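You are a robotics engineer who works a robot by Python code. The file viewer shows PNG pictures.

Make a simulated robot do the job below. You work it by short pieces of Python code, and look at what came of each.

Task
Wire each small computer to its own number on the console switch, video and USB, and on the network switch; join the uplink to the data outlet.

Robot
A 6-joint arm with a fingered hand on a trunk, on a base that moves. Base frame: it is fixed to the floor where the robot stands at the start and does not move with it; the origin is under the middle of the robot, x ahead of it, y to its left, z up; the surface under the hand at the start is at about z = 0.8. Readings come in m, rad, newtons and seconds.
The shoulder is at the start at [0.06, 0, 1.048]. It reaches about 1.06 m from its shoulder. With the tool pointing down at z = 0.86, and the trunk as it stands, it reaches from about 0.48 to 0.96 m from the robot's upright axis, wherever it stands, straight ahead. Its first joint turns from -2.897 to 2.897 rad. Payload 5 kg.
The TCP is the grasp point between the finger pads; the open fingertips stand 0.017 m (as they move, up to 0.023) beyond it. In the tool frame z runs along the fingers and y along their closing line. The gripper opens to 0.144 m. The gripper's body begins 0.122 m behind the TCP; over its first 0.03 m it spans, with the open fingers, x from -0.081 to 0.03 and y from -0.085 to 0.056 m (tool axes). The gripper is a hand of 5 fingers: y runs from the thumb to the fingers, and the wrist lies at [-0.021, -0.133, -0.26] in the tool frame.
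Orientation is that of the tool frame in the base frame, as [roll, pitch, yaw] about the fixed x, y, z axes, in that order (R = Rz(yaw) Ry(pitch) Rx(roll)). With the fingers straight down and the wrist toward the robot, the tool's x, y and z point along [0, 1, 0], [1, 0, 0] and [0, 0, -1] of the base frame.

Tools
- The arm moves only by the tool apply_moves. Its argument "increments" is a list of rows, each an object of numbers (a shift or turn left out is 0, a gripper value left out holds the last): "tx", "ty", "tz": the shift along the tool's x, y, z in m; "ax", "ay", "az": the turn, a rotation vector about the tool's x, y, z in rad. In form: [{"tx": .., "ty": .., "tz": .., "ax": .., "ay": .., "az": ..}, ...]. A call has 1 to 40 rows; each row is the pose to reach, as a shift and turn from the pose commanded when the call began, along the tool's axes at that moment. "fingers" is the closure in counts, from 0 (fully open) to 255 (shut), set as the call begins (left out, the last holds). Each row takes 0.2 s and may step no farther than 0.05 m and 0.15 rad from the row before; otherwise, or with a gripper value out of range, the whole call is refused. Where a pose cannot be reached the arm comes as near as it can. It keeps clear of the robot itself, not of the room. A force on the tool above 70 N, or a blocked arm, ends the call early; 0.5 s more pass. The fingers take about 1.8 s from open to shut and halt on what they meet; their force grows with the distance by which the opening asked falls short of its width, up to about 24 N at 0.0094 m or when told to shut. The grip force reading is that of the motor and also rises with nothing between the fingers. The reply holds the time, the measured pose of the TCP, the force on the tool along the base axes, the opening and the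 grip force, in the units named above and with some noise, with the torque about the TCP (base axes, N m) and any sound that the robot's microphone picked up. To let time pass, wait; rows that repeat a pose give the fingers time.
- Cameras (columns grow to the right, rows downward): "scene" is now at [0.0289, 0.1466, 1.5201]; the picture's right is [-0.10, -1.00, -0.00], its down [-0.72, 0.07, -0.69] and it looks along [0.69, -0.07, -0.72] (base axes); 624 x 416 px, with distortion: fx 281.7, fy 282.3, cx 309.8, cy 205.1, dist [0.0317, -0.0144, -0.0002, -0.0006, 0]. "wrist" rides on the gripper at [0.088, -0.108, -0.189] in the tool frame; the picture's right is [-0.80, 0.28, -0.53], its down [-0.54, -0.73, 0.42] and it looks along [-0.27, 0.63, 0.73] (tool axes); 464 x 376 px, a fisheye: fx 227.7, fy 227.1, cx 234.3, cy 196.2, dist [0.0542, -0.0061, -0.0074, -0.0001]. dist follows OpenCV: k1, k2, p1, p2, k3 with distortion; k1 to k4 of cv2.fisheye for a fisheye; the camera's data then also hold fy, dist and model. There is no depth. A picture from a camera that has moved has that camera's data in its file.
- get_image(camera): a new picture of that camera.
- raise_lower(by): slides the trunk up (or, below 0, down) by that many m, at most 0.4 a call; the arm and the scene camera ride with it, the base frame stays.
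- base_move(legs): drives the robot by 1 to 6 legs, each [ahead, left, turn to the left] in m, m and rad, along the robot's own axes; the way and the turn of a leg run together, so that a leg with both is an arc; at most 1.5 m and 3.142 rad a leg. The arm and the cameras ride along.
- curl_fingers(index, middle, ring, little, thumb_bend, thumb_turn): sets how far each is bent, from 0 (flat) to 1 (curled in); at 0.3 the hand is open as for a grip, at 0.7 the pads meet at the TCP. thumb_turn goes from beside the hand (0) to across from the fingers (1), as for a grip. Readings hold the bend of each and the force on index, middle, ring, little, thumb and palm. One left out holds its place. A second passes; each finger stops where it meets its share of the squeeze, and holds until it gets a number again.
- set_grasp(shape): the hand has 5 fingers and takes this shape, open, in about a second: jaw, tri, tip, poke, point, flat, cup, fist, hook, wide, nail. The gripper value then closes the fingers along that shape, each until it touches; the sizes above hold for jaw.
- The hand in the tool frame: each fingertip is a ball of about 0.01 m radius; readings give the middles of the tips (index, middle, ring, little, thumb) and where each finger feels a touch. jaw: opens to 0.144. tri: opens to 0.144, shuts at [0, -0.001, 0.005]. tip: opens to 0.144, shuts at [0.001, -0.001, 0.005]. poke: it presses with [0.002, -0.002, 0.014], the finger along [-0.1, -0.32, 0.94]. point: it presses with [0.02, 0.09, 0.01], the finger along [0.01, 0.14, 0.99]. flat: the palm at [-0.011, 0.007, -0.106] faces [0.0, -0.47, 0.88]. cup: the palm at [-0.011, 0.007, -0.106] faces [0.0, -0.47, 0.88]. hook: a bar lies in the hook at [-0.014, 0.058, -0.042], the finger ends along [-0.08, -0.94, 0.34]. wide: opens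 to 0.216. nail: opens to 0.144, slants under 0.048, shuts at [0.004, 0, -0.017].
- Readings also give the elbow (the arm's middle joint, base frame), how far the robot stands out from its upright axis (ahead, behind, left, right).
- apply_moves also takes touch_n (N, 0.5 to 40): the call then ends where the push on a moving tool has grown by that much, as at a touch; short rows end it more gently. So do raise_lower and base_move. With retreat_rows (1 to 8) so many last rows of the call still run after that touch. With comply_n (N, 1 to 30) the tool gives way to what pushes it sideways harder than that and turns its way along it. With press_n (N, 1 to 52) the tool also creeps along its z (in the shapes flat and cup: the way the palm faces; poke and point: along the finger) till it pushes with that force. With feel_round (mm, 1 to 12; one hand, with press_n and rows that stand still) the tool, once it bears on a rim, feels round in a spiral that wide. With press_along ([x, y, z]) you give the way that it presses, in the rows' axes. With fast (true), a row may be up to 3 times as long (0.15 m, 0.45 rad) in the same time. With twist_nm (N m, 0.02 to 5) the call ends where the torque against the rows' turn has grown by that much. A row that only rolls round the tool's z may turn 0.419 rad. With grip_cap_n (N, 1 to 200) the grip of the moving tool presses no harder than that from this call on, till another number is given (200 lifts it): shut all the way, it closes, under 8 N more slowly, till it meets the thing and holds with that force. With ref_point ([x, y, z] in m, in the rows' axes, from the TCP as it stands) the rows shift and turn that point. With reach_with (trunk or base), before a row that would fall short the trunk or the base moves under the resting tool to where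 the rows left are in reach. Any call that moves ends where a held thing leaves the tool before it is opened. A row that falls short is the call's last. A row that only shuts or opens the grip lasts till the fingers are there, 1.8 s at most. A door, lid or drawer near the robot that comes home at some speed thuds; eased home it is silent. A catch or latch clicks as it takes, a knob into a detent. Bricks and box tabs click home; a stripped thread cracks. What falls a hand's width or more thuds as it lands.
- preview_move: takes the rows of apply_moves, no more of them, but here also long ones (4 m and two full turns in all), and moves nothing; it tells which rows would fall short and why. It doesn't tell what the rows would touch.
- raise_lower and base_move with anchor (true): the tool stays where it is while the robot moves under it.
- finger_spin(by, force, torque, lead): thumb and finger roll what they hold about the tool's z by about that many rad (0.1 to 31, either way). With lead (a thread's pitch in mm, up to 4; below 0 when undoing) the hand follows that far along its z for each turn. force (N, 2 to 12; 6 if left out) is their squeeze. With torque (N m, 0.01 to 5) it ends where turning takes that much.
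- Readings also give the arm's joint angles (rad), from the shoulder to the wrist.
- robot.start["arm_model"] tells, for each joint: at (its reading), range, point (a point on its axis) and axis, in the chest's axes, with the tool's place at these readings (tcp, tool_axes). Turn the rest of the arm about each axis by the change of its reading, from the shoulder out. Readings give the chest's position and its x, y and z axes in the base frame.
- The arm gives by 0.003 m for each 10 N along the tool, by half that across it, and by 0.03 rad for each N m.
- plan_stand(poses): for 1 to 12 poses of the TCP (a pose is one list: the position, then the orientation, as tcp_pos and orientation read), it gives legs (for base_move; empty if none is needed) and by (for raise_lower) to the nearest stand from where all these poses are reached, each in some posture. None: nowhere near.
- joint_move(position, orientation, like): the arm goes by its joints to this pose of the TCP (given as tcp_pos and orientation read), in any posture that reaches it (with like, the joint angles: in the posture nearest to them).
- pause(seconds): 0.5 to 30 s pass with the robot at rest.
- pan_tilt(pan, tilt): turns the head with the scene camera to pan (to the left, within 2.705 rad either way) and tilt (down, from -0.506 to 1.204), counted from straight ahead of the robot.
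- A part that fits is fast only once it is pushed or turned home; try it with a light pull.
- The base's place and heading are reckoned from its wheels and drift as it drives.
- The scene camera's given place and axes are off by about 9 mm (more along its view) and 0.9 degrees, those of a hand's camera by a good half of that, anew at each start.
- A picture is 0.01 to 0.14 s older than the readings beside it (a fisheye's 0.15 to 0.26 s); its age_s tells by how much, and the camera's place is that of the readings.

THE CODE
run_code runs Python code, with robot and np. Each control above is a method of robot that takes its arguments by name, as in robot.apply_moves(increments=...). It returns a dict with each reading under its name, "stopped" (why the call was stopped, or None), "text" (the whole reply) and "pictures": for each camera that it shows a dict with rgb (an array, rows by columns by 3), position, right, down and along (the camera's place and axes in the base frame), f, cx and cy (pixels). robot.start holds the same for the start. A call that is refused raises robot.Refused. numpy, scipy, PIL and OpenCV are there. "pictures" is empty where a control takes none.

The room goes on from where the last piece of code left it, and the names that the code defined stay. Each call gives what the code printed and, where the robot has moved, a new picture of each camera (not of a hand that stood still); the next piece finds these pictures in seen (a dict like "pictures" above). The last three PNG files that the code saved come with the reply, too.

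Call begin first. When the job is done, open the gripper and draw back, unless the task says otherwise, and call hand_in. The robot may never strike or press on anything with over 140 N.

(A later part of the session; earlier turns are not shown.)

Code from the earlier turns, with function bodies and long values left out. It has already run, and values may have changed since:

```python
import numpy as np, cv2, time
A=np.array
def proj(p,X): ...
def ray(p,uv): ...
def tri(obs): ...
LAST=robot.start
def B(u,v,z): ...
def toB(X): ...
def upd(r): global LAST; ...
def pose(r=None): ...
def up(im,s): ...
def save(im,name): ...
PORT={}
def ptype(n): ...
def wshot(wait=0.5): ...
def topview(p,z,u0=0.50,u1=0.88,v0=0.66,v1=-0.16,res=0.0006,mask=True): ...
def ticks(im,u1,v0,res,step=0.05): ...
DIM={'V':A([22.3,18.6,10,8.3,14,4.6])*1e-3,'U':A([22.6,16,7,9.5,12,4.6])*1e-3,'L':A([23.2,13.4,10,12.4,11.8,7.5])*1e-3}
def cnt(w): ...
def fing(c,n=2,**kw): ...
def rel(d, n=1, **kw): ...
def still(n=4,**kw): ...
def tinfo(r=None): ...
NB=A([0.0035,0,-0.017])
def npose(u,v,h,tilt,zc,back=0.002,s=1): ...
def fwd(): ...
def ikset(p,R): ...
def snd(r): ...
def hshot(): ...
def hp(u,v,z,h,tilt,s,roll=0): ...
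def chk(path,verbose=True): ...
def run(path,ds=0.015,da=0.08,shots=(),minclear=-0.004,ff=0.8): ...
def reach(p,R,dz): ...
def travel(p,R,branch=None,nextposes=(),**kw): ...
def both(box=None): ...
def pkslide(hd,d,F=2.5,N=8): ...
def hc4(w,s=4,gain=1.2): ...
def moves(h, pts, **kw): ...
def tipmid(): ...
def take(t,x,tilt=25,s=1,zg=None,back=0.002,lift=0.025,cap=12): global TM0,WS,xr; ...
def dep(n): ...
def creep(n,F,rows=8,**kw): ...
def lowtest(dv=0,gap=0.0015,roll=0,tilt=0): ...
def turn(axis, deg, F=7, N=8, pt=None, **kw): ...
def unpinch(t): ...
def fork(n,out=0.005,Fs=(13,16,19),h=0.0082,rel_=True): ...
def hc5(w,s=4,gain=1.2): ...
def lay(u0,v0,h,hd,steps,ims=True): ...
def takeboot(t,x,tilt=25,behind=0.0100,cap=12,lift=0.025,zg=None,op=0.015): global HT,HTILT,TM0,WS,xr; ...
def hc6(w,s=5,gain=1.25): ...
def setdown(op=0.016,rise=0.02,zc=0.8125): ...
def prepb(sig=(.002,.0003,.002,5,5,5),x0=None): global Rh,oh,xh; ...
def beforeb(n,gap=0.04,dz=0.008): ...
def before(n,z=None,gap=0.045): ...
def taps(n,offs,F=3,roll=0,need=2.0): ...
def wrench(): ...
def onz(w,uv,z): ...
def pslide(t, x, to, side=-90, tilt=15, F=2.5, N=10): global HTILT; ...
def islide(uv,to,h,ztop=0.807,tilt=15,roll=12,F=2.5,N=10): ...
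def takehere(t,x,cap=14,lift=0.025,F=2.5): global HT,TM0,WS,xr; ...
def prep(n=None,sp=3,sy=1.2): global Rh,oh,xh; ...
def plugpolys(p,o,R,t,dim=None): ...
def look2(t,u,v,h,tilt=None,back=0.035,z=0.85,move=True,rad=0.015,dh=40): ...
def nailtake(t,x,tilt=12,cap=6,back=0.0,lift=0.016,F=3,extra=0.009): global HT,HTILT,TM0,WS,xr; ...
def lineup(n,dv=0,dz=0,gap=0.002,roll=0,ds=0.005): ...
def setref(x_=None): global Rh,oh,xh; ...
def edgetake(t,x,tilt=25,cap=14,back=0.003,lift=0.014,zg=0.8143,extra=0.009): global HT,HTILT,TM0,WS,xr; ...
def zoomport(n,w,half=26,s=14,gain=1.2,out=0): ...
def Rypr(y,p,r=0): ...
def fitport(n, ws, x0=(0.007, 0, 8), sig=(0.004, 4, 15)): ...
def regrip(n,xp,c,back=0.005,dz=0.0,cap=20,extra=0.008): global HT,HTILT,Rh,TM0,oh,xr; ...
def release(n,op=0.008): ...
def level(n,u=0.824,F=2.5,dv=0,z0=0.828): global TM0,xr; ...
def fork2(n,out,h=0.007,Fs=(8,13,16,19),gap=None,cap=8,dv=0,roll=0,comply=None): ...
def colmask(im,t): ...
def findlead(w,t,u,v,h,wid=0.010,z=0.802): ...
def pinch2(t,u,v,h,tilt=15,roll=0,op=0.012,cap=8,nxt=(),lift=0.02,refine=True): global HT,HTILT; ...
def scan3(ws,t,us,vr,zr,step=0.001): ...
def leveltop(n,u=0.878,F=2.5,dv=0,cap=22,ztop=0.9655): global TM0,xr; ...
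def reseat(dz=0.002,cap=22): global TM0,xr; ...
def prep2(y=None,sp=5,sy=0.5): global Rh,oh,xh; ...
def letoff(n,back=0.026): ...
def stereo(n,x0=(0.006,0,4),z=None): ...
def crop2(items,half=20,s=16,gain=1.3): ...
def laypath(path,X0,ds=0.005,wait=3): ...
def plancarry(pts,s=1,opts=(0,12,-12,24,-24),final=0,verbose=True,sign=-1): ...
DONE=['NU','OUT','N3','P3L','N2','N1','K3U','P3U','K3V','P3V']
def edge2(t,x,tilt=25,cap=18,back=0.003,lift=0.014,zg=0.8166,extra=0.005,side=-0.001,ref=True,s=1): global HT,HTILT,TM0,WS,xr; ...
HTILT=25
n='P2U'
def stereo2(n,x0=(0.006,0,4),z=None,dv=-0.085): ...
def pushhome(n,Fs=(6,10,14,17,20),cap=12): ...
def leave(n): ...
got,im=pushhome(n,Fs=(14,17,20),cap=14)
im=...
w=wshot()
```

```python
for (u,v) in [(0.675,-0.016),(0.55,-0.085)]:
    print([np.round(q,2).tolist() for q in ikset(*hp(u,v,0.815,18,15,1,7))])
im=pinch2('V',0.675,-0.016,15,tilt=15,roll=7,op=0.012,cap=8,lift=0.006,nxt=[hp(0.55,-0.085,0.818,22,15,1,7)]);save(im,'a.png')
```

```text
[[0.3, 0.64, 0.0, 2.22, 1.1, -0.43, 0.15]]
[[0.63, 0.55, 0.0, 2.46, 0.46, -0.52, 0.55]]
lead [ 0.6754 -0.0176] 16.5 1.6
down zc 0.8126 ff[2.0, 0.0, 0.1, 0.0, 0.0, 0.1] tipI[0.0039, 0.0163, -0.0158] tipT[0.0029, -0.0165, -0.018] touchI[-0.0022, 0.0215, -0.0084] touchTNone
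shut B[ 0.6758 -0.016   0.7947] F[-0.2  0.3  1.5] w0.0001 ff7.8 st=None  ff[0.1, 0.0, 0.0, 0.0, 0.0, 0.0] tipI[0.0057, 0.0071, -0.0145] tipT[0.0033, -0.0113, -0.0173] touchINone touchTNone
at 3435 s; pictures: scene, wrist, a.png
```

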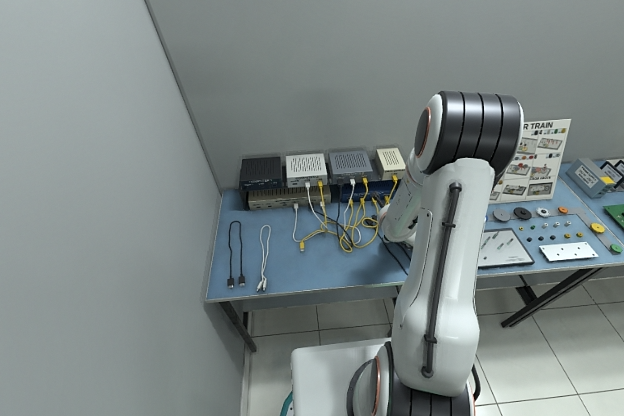

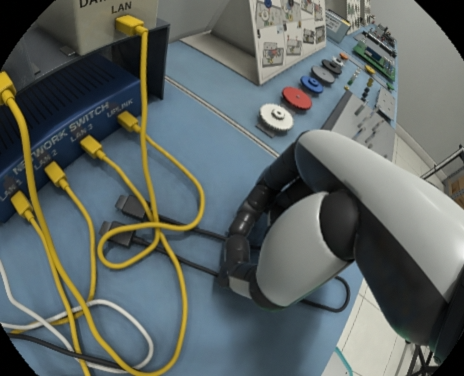

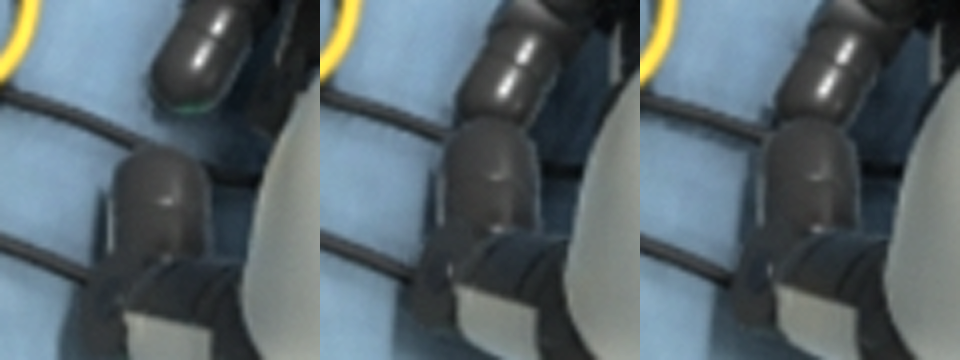

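```python
path=[hp(0.63,-0.04,0.82,18,15,1,7),hp(0.585,-0.066,0.82,22,15,1,7),hp(0.545,-0.088,0.82,22,15,1,7)];print(chk(path))
run(path,ds=0.005,da=0.05,shots=(0,1,2),ff=-1)
```

```text
True [ 0.68  0.53  0.    2.47  0.31 -0.51  0.58] (0.03975713849000763, 'table', 0) 0.19 every row is in reach

True
0 B[ 0.6292 -0.0366  0.8032] F[-0.  -0.2 -0.2] w0.0001 ff7.9 st=None  0.0 []
1 B[ 0.5861 -0.0623  0.8034] F[0.5 0.5 0.4] w0.0001 ff8.0 st=None  0.0 []
2 B[ 0.5457 -0.0882  0.8017] F[ 0.6 -0.4 -0.3] w0.0001 ff8.2 st=None  0.0 []
at 3445 s; pictures: scene, wrist, a.png
```

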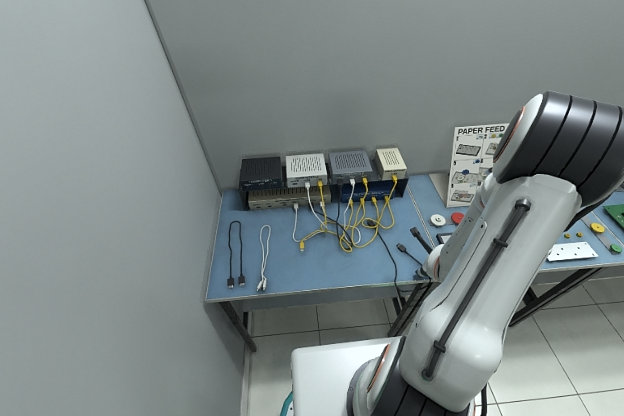

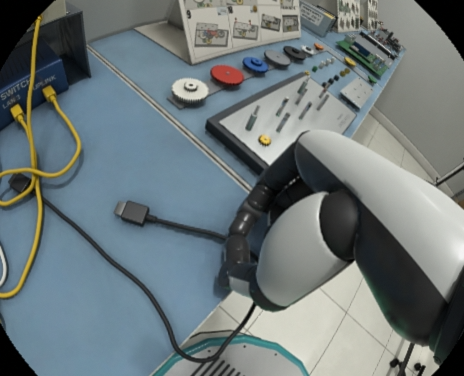

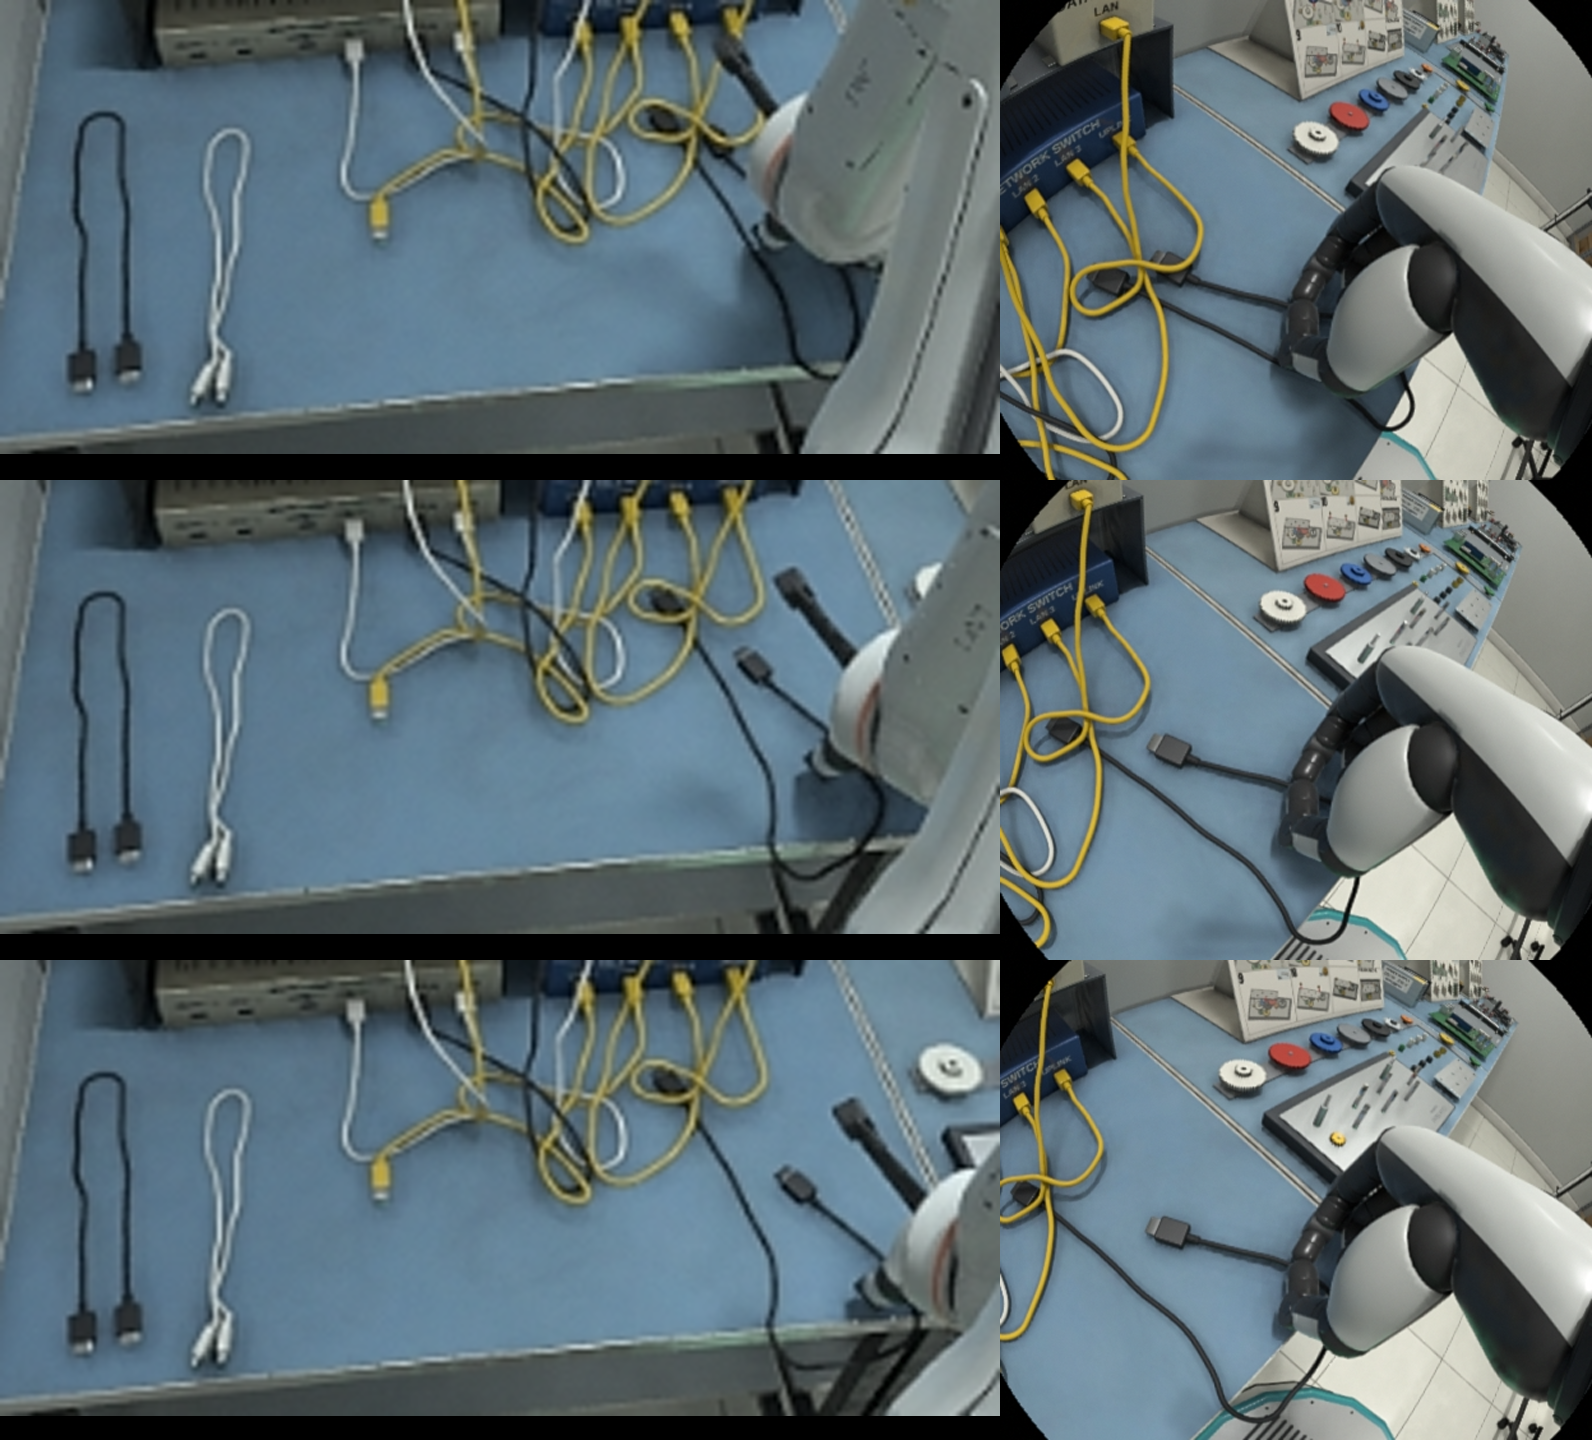

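```python
w=wshot();X=onz(w,(133,212),0.81);print(X)
rel([0.004,0.002,-0.004],n=3);fing(cnt(0.016),n=5,grip_cap_n=200);rel([0,0,0.035],n=4);upd(robot.pause(seconds=1))
x,im,w=look2('V',X[0]+0.003,X[1]+0.001,25,tilt=25,z=0.855,rad=0.03);save(im,'a.png');print(LAST['joint angles'])
```

```text
[ 0.6314 -0.0364  0.81  ]
plug [  0.6617  -0.0596 -22.7724] coarse [  0.661  -0.057 -15.   ] 0.59
[0.55, 0.506, 0.0, 2.52, 0.298, -0.752, 0.838]
at 3452 s; pictures: scene, wrist, a.png
```

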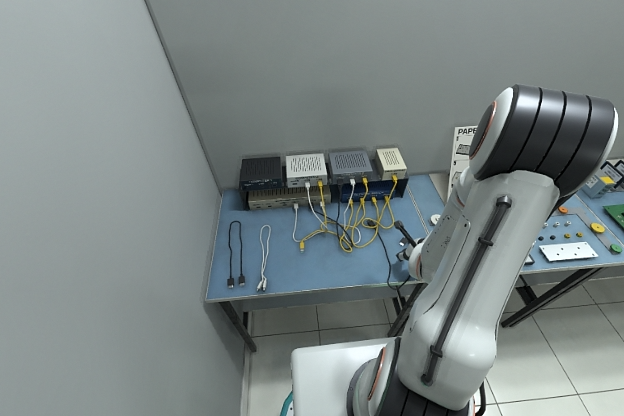

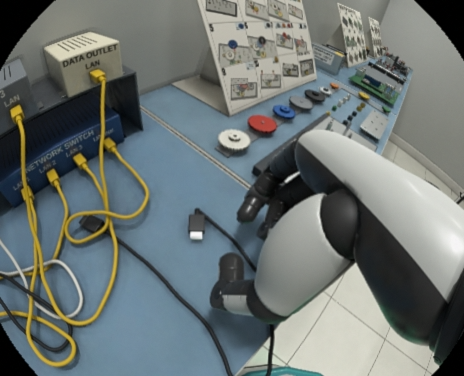

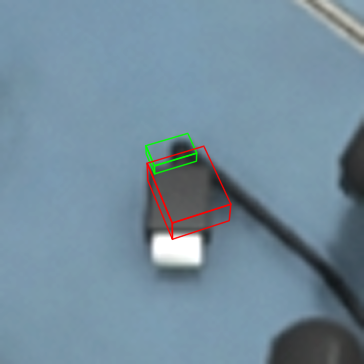

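```python
X=onz(w,(196,222),0.81);print(X)
x,im,w=look2('V',X[0],X[1],145,tilt=25,move=False,rad=0.015)
x,im2,w=look2('V',x[0],x[1],x[2],tilt=25,z=0.86,rad=0.01,dh=20);save(np.hstack([im,im2]),'a.png');print(LAST['joint angles'])
```

```text
[ 0.6604 -0.0541  0.81  ]
plug [  0.6605  -0.0543 135.5574] coarse [  0.66   -0.055 133.   ] 0.74
plug [  0.6614  -0.0538 136.2257] coarse [  0.661  -0.055 131.557] 0.8
[0.721, 1.063, 0.0, 1.246, -1.979, -1.545, 1.88]
at 3457 s; pictures: scene, wrist, a.png
```

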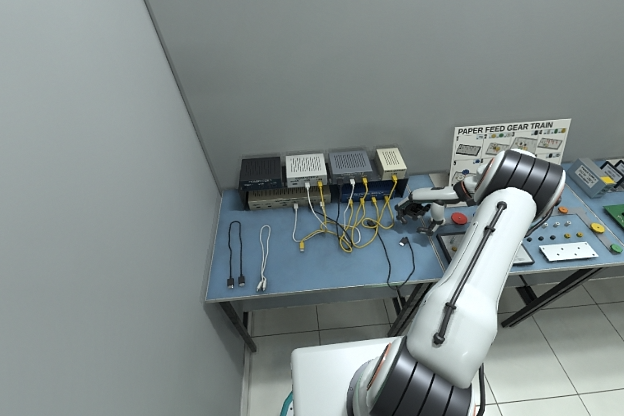

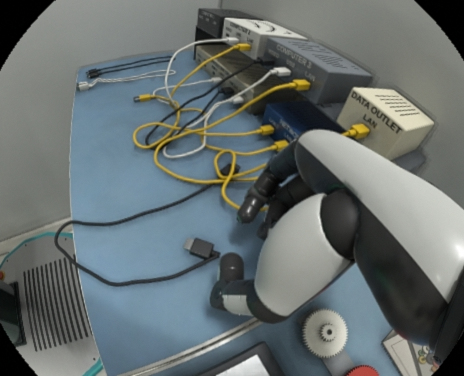

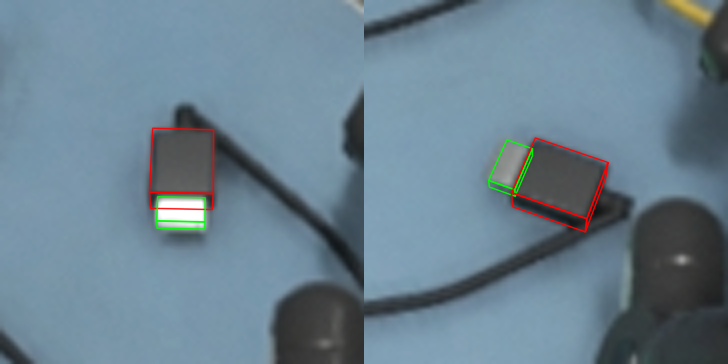

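```python
n='K2V';im=edge2('V',x,back=0.003,extra=0.005,lift=0.016,cap=20,zg=0.8162);save(im,'a.png')
path=plancarry([(0.64,-0.06,0.90,130),(0.62,-0.07,1.0,120),(0.60,-0.07,1.1,115),(0.58,-0.06,1.2,115),(0.60,-0.04,1.3,110),(0.63,-0.02,1.39,105)]);print(path and chk(path))
```

```text
down zc 0.8166 0.0228 ff[0.0, 0.1, 0.0, 0.1, 0.0, 0.0] tipI[0.0034, 0.0237, -0.015] tipT[0.0035, -0.0228, -0.0179] touchINone touchTNone None
shut zc 0.8169 B[ 0.6612 -0.0511  0.8   ] F[0.6 0.3 3.5] w0.0117 ff19.9 st=None  ff[19.2, 0.1, 0.0, 0.0, 18.7, 0.0] tipI[0.0038, 0.016, -0.0152] tipT[0.0023, -0.0192, -0.0166] touchI[-0.0026, 0.0091, -0.0072] touchT[-0.0022, -0.0109, -0.007]
up B[ 0.6621 -0.0515  0.8146] F[-0.3  0.   0.1] w0.0113 ff9.2 st=None  ff[9.7, 0.1, 0.0, 0.1, 9.7, 0.1] tipI[0.0038, 0.016, -0.0152] tipT[0.0023, -0.0192, -0.0166] touchI[-0.0023, 0.0095, -0.0061] touchT[-0.0016, -0.0111, -0.0069]
flatref [ 0.0016 -0.0004 -0.0057  1.9311  0.2051 -0.0121]
plan 0.28 [ 0.78  0.13  0.    1.35 -1.73 -1.97  2.96]
True [ 0.78  0.13  0.    1.35 -1.73 -1.97  2.96] (0.06236064069289676, 'sign', 10) 0.08 every row is in reach

True
at 3469 s; pictures: scene, wrist, a.png
```

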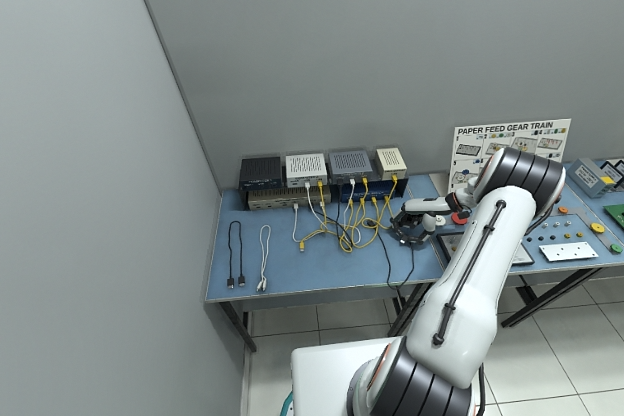

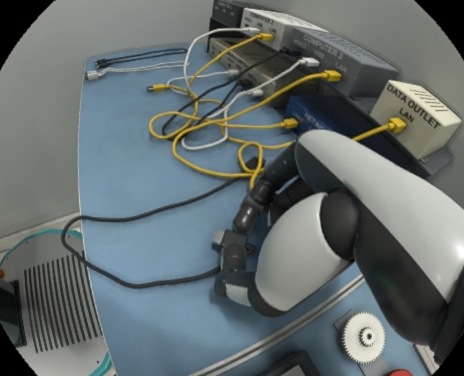

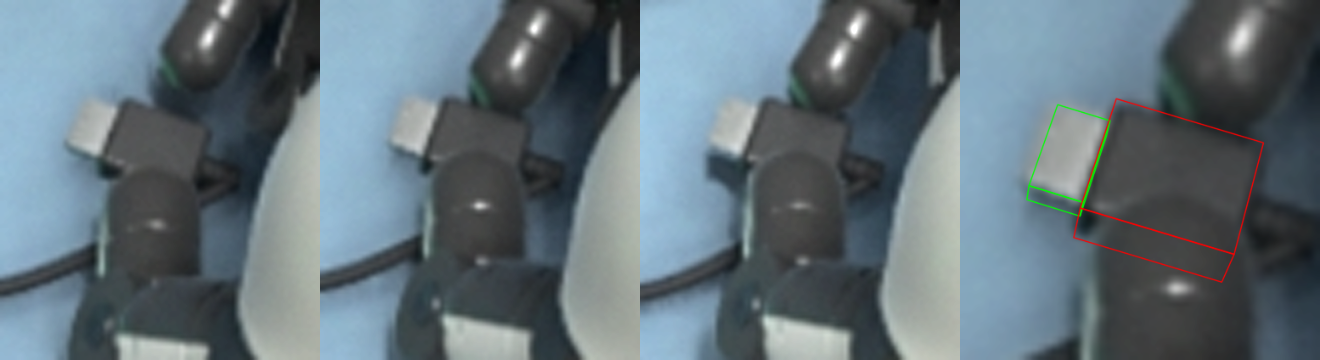

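```python
run(path[:4],ds=0.012,da=0.05,shots=(1,2,3))
```

```text
0 B[ 0.6365 -0.0578  0.883 ] F[ 0.9 -1.2  0.6] w0.0113 ff9.0 st=None  8.6 []
1 B[ 0.62   -0.0648  0.9832] F[ 0.3 -0.3 -0.2] w0.0117 ff8.6 st=None  8.6 []
2 B[ 0.5967 -0.066   1.0833] F[ 0.3 -0.2 -0.3] w0.0117 ff9.1 st=None  8.6 []
3 B[ 0.5791 -0.0567  1.1821] F[-0.6  0.7 -0.4] w0.0117 ff8.9 st=None  8.8 []
at 3480 s; pictures: scene, wrist, a.png
```

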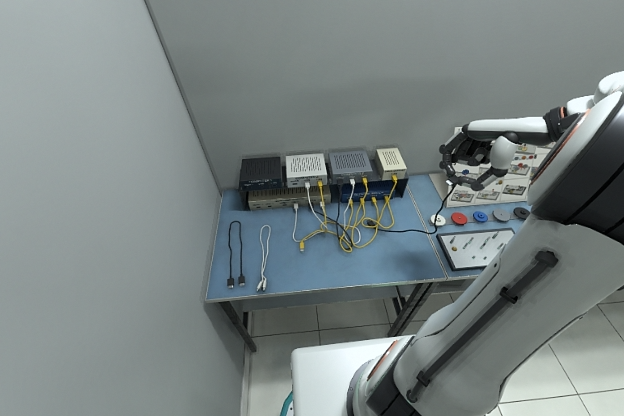

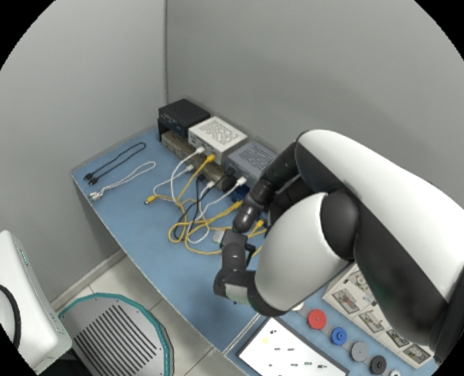

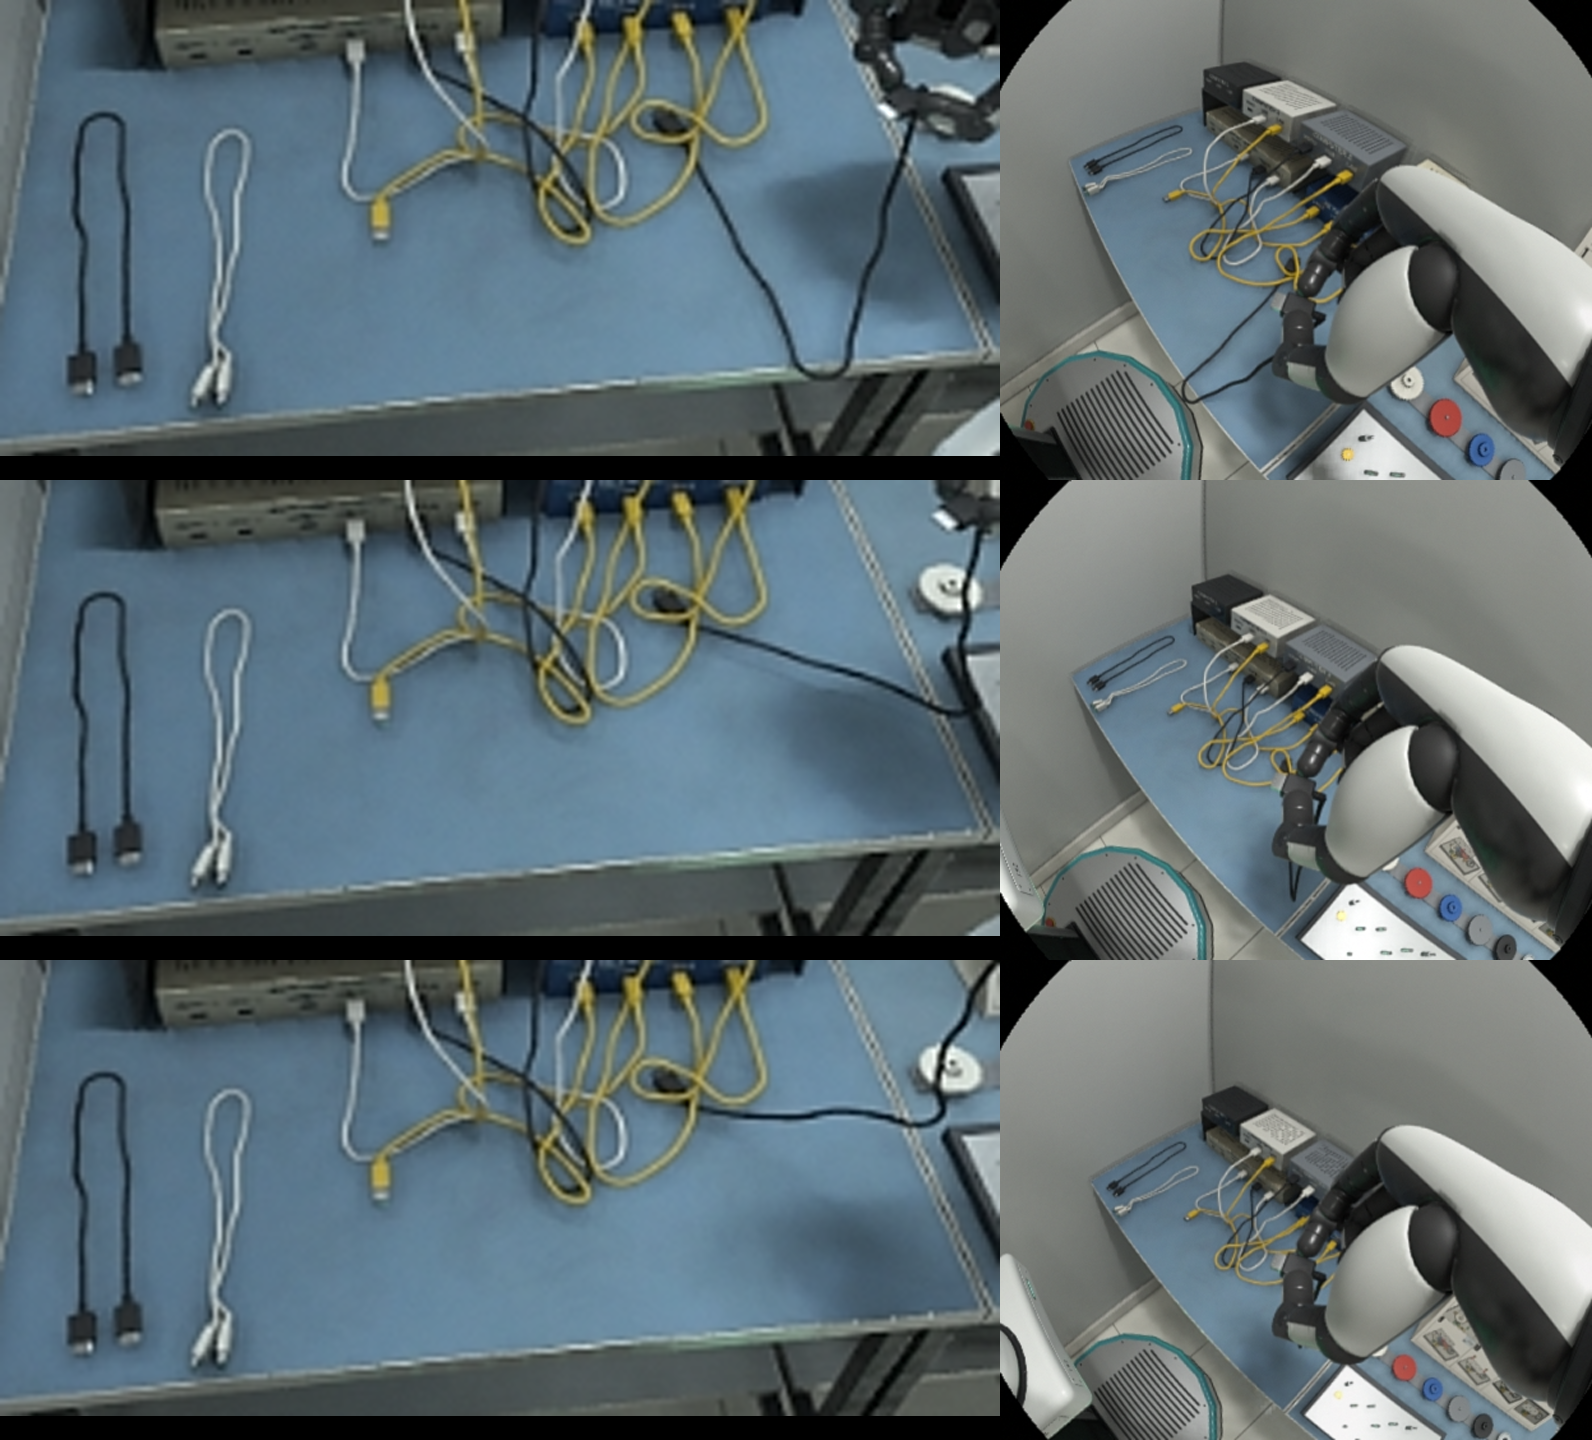

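```python
path=plancarry([(0.53,-0.065,1.215,120),(0.50,-0.07,1.24,122),(0.50,-0.06,1.28,120)]);print(path and chk(path))
if path: run(path,ds=0.005,da=0.04,shots=(0,1,2))
```

```text
plan 0.16 [ 1.    0.09  0.    1.67 -1.72 -2.14  2.52]
True [ 1.    0.09  0.    1.67 -1.72 -2.14  2.52] (0.20484381013262207, 'sign', 3) 0.08 every row is in reach

True
0 B[ 0.5263 -0.0612  1.1974] F[ 0.   0.9 -0.1] w0.0117 ff9.4 st=None  8.8 []
1 B[ 0.4988 -0.0674  1.2235] F[ 0.1  0.5 -0.8] w0.0117 ff9.3 st=None  9.0 []
2 B[ 0.4974 -0.0556  1.2637] F[-0.4 -0.1 -0.4] w0.0117 ff9.2 st=None  9.0 []
at 3489 s; pictures: scene, wrist, a.png
```

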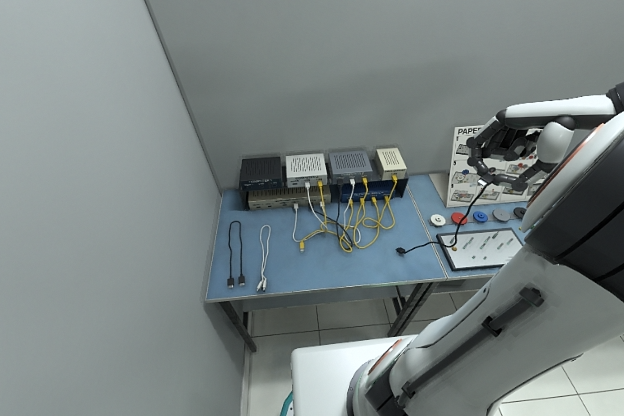

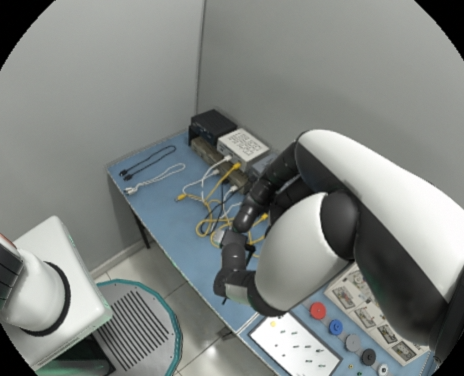

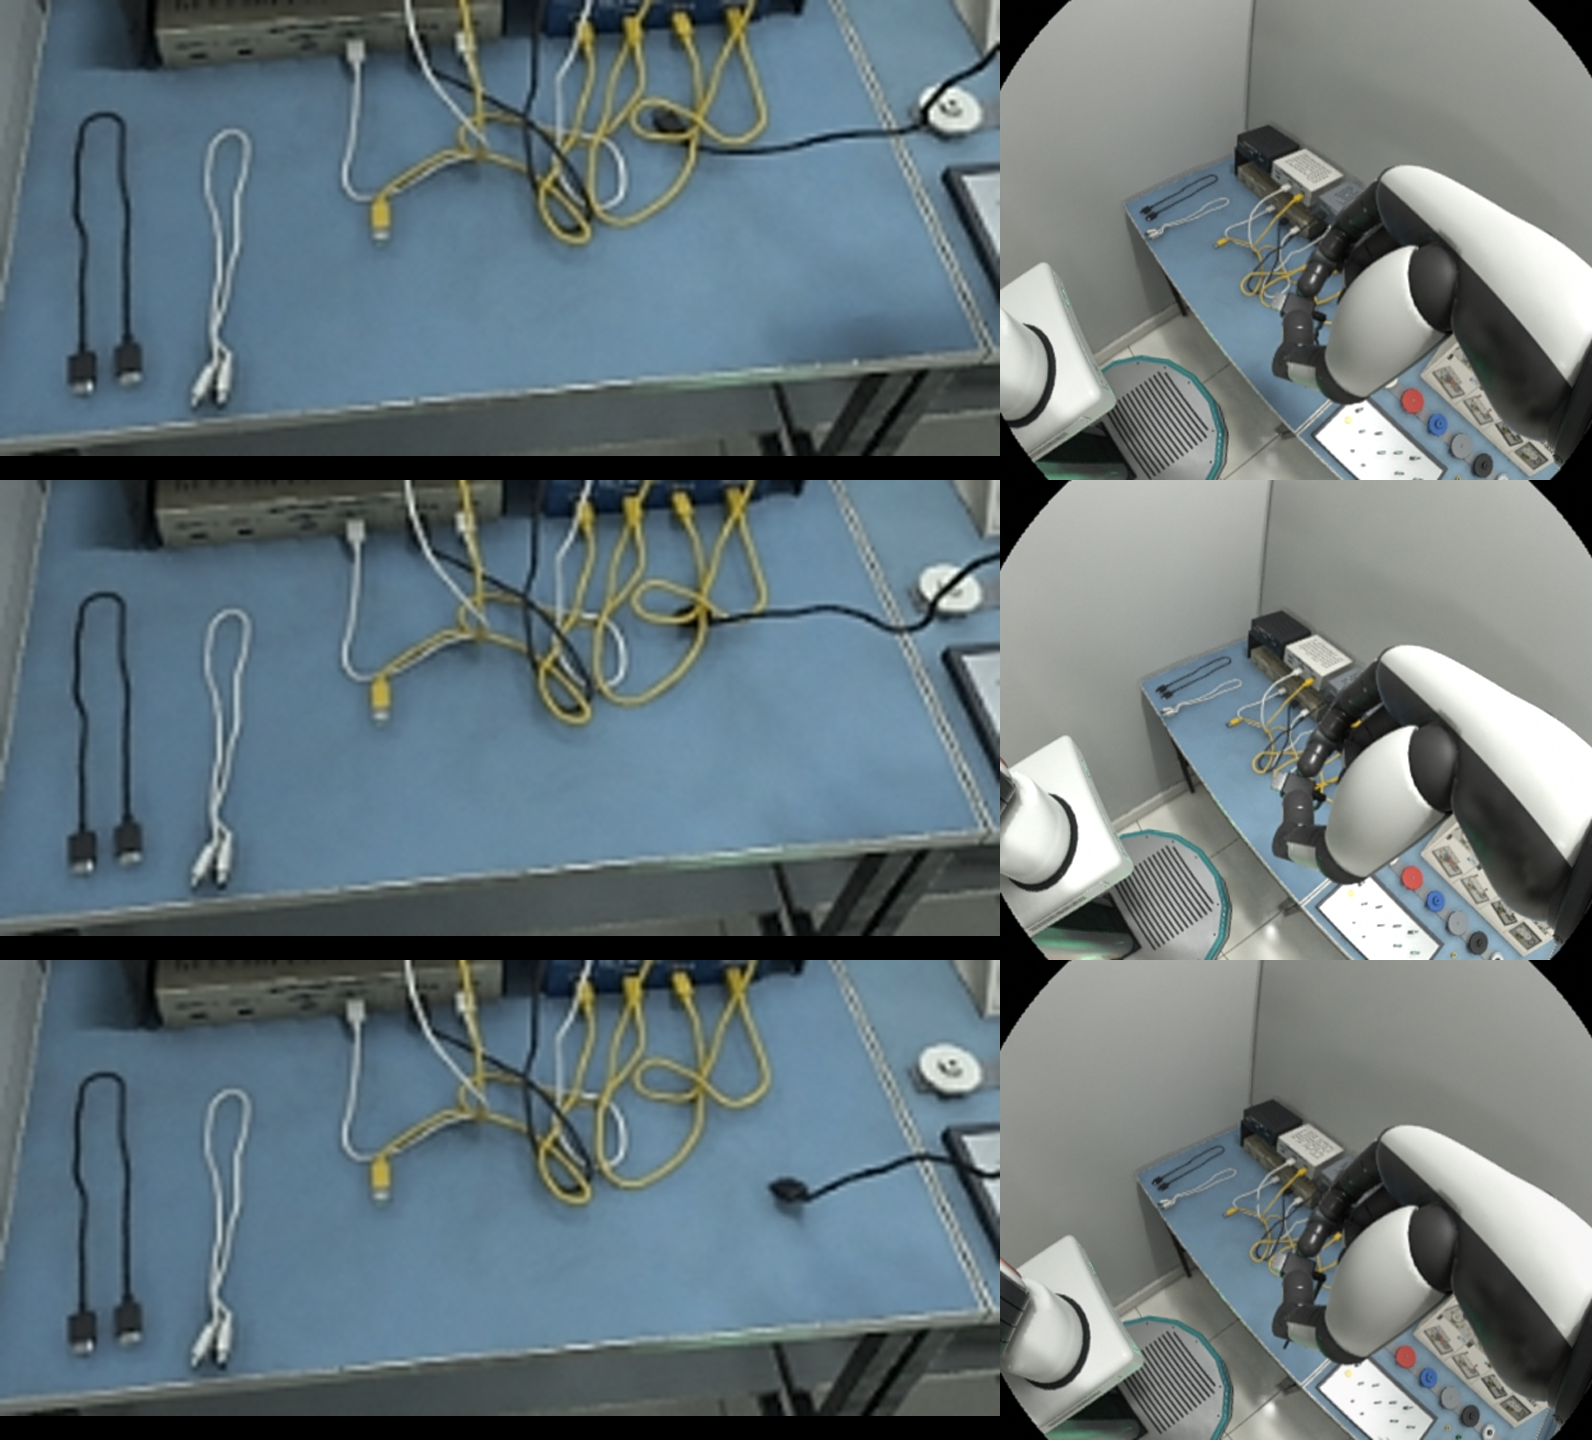

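```python
path=plancarry([(0.57,-0.045,1.30,115),(0.61,-0.03,1.36,110),(0.60,0.08,1.365,115),(0.585,0.19,1.365,125)]);print(path and chk(path))
if path:
    run(path,ds=0.007,da=0.04);upd(robot.pause(seconds=3));h_=hshot();w=wshot();save(both(),'a.png');print(LAST['joint angles'])
```

```text
plan 0.17 [ 0.41 -0.14  0.    1.71 -1.79 -1.86  2.86]
True [ 0.41 -0.14  0.    1.71 -1.79 -1.86  2.86] (0.27112157416773097, 'sign', 3) 0.07 every row is in reach

True
0 B[ 0.5679 -0.0406  1.2808] F[ 0.1 -0.6  0.2] w0.0099 ff9.2 st=None  8.7 []
1 B[ 0.608  -0.0267  1.3444] F[0.4 0.4 0.5] w0.0099 ff9.2 st=None  8.7 []
2 B[0.5995 0.0841 1.3484] F[ 0.  -0.4  0. ] w0.0105 ff8.6 st=None  8.5 []
3 B[0.5828 0.1911 1.3487] F[ 0.2  0.3 -1.4] w0.0106 ff9.3 st=None  8.7 []
[0.421, -0.145, 0.0, 1.714, -1.782, -1.864, 2.857]
at 3507 s; pictures: scene, wrist, a.png
```

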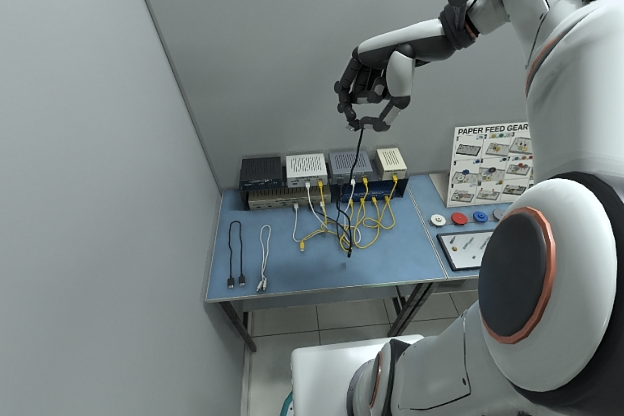

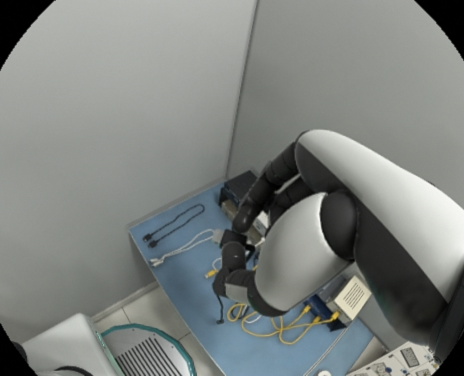

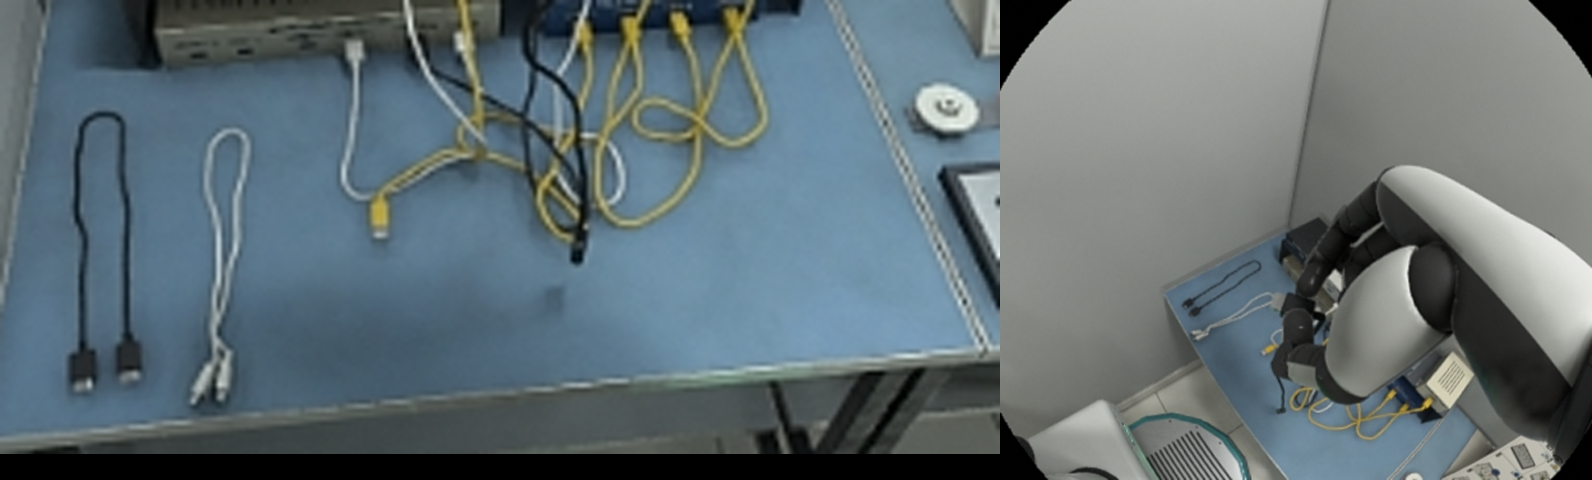

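```python
save(crop2([(h_,(349,252)),(w,(220,320))],half=15,s=20,gain=1.6),'a.png')
X,e=tri([(h_,A([349.5,251.5])),(w,A([220.0,321.0]))]);print(toB(X),e,toB(pose()[0]+pose()[1]@NB))
for d in ((0.01,0,0),(0,0.01,0)): print(d,proj(w,(X+B(*d))[None])[0]-proj(w,X[None])[0],proj(h_,(X+B(*d))[None])[0]-proj(h_,X[None])[0])
```

```text
[0.5955 0.1588 0.8737] [0.10244734662013306, 0.13996223502172697] [0.5851 0.1876 1.3656]
(0.01, 0, 0) [ 2.7829 -2.0393] [-0.5625 -2.6759]
(0, 0.01, 0) [-2.1333 -2.7492] [-3.091   0.2657]
at 3507 s; pictures: a.png
```

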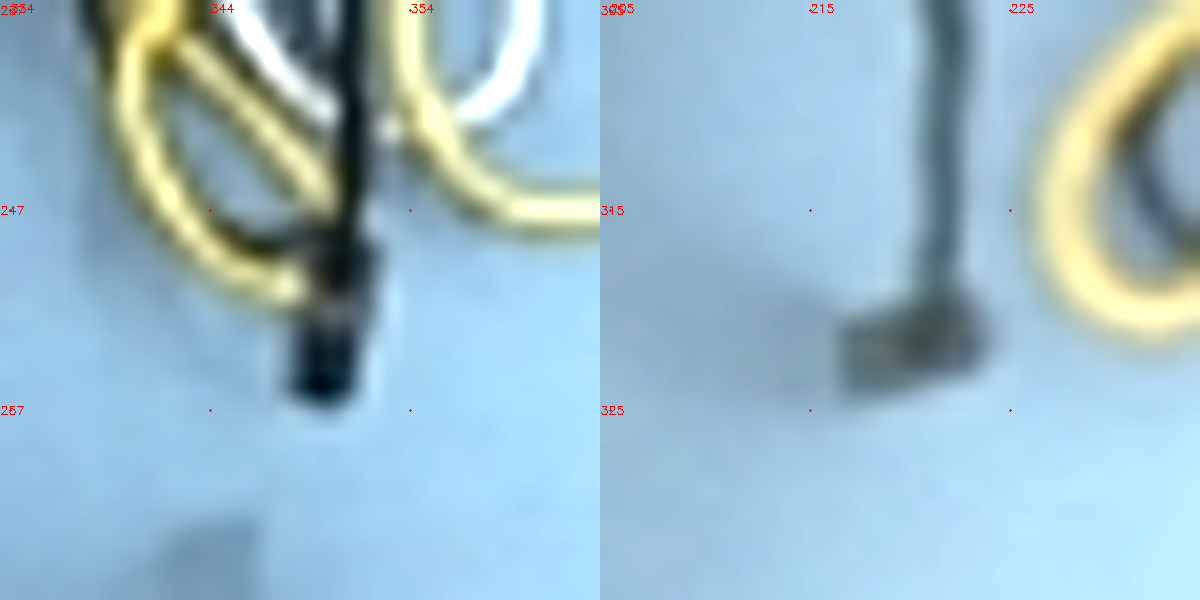

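```python
hd=np.radians(58);H=A([0.546,0.24])
steps=[(0,1.335),(0.004,1.320),(0.03,1.315),(0.055,1.306),(0.08,1.287),(0.10,1.255)]
path=[npose(H[0]+np.cos(hd)*s_,H[1]+np.sin(hd)*s_,128,HTILT,z,back=0) for s_,z in steps];ok=chk(path)
if ok:
    im=laypath(path,(0.565,0.225,0.81),wait=4);save(im,'a.png')
```

```text
True [ 0.07 -0.15  0.    1.99 -1.96 -1.35  2.67] (0.30866093545871204, 'lwall', 0) 0.08 every row is in reach

0.0105 ff[9.7, 0.1, 0.1, 0.0, 9.5, 0.1] tipI[0.0038, 0.0147, -0.0164] tipT[0.0043, -0.0197, -0.0161] touchI[-0.002, 0.0096, -0.0067] touchT[-0.0013, -0.0107, -0.0062]
at 3524 s; pictures: scene, wrist, a.png
```

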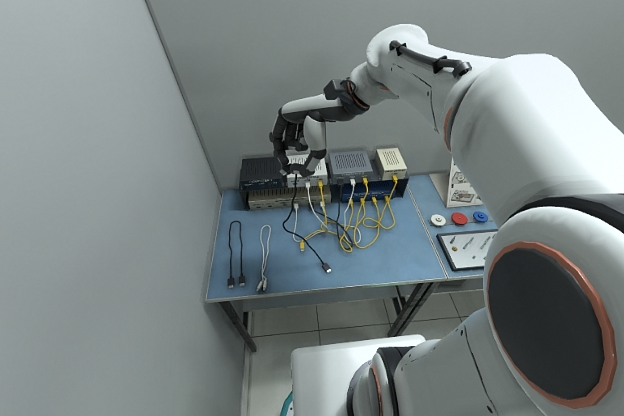

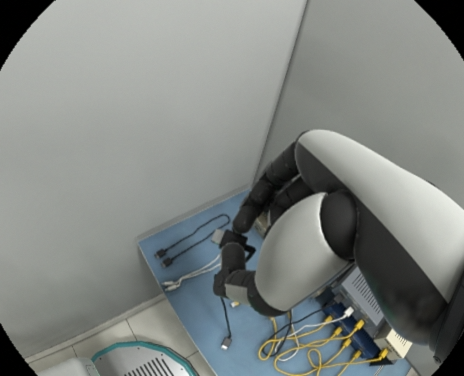

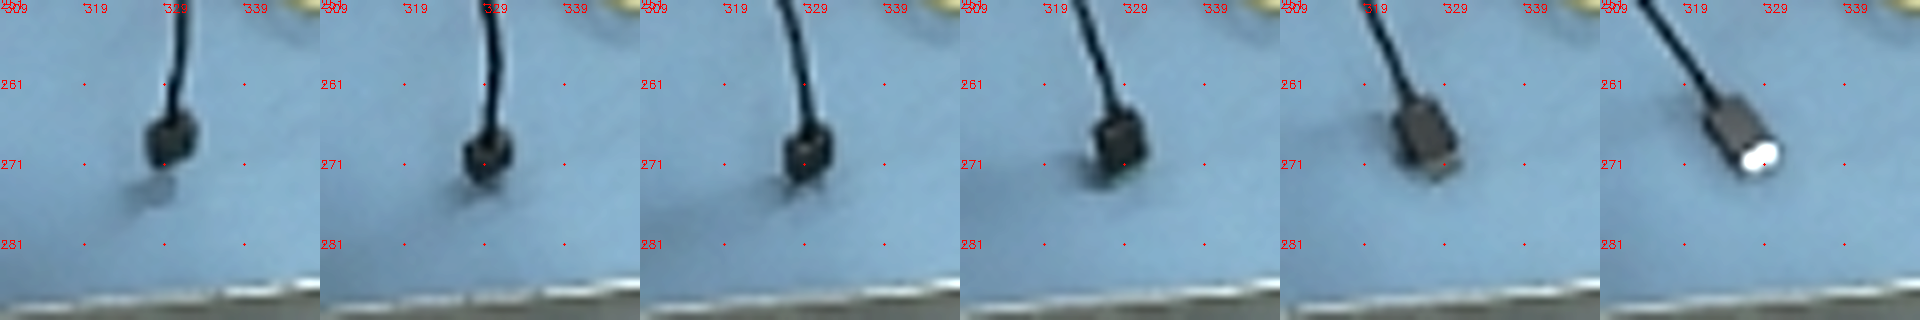

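```python
w=wshot();h_=hshot()
def darkline(im,p0,p1,N=14,half=5):
    g=im['rgb'].astype(np.float32).mean(2);out=[]
    for t in np.linspace(0,1,N):
        x_,y_=A(p0)*(1-t)+A(p1)*t;y_=int(round(y_));xs=np.arange(int(x_)-half,int(x_)+half+1);r_=g[y_-1:y_+2,xs].mean(0);k=r_.argmin();out.append((xs[k],y_))
    return A(out,float)
rows=[]
for im,p0,p1 in [(w,(303,10),(257,165)),(h_,(150,10),(214,170))]:
    P=darkline(im,p0,p1);r_=toB(A([ray(im,q)[0] for q in P]));az=np.degrees(np.arctan2(r_[:,1],r_[:,0]));print(np.round(az,1),toB(im['position']));rows.append((toB(im['position'])[:2],np.radians(np.median(az))))
M=A([[-np.sin(a),np.cos(a)] for c,a in rows]);print('corner',np.linalg.solve(M,[m@c for m,(c,a) in zip(M,rows)]))
print([onz(w,q,0.8) for q in [(140,243),(195,215),(245,190)]])
save(up(w['rgb'][150:330,120:330],5),'a.png')
```

```text
[38.4 38.4 38.3 38.4 38.3 38.4 38.3 38.4 38.3 38.4 38.2 38.3 38.1 38.5] [0.5148 0.2608 1.4448]
[20.8 20.7 20.7 20.6 20.7 20.7 20.7 20.8 20.7 20.7 20.6 20.5 20.5 20.6] [0.1302 0.3151 1.6574]
corner [0.9985 0.6432]
[array([0.5214, 0.6137, 0.8   ]), array([0.7231, 0.6181, 0.8   ]), array([0.9384, 0.6213, 0.8   ])]
at 3524 s; pictures: scene, wrist, a.png
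```

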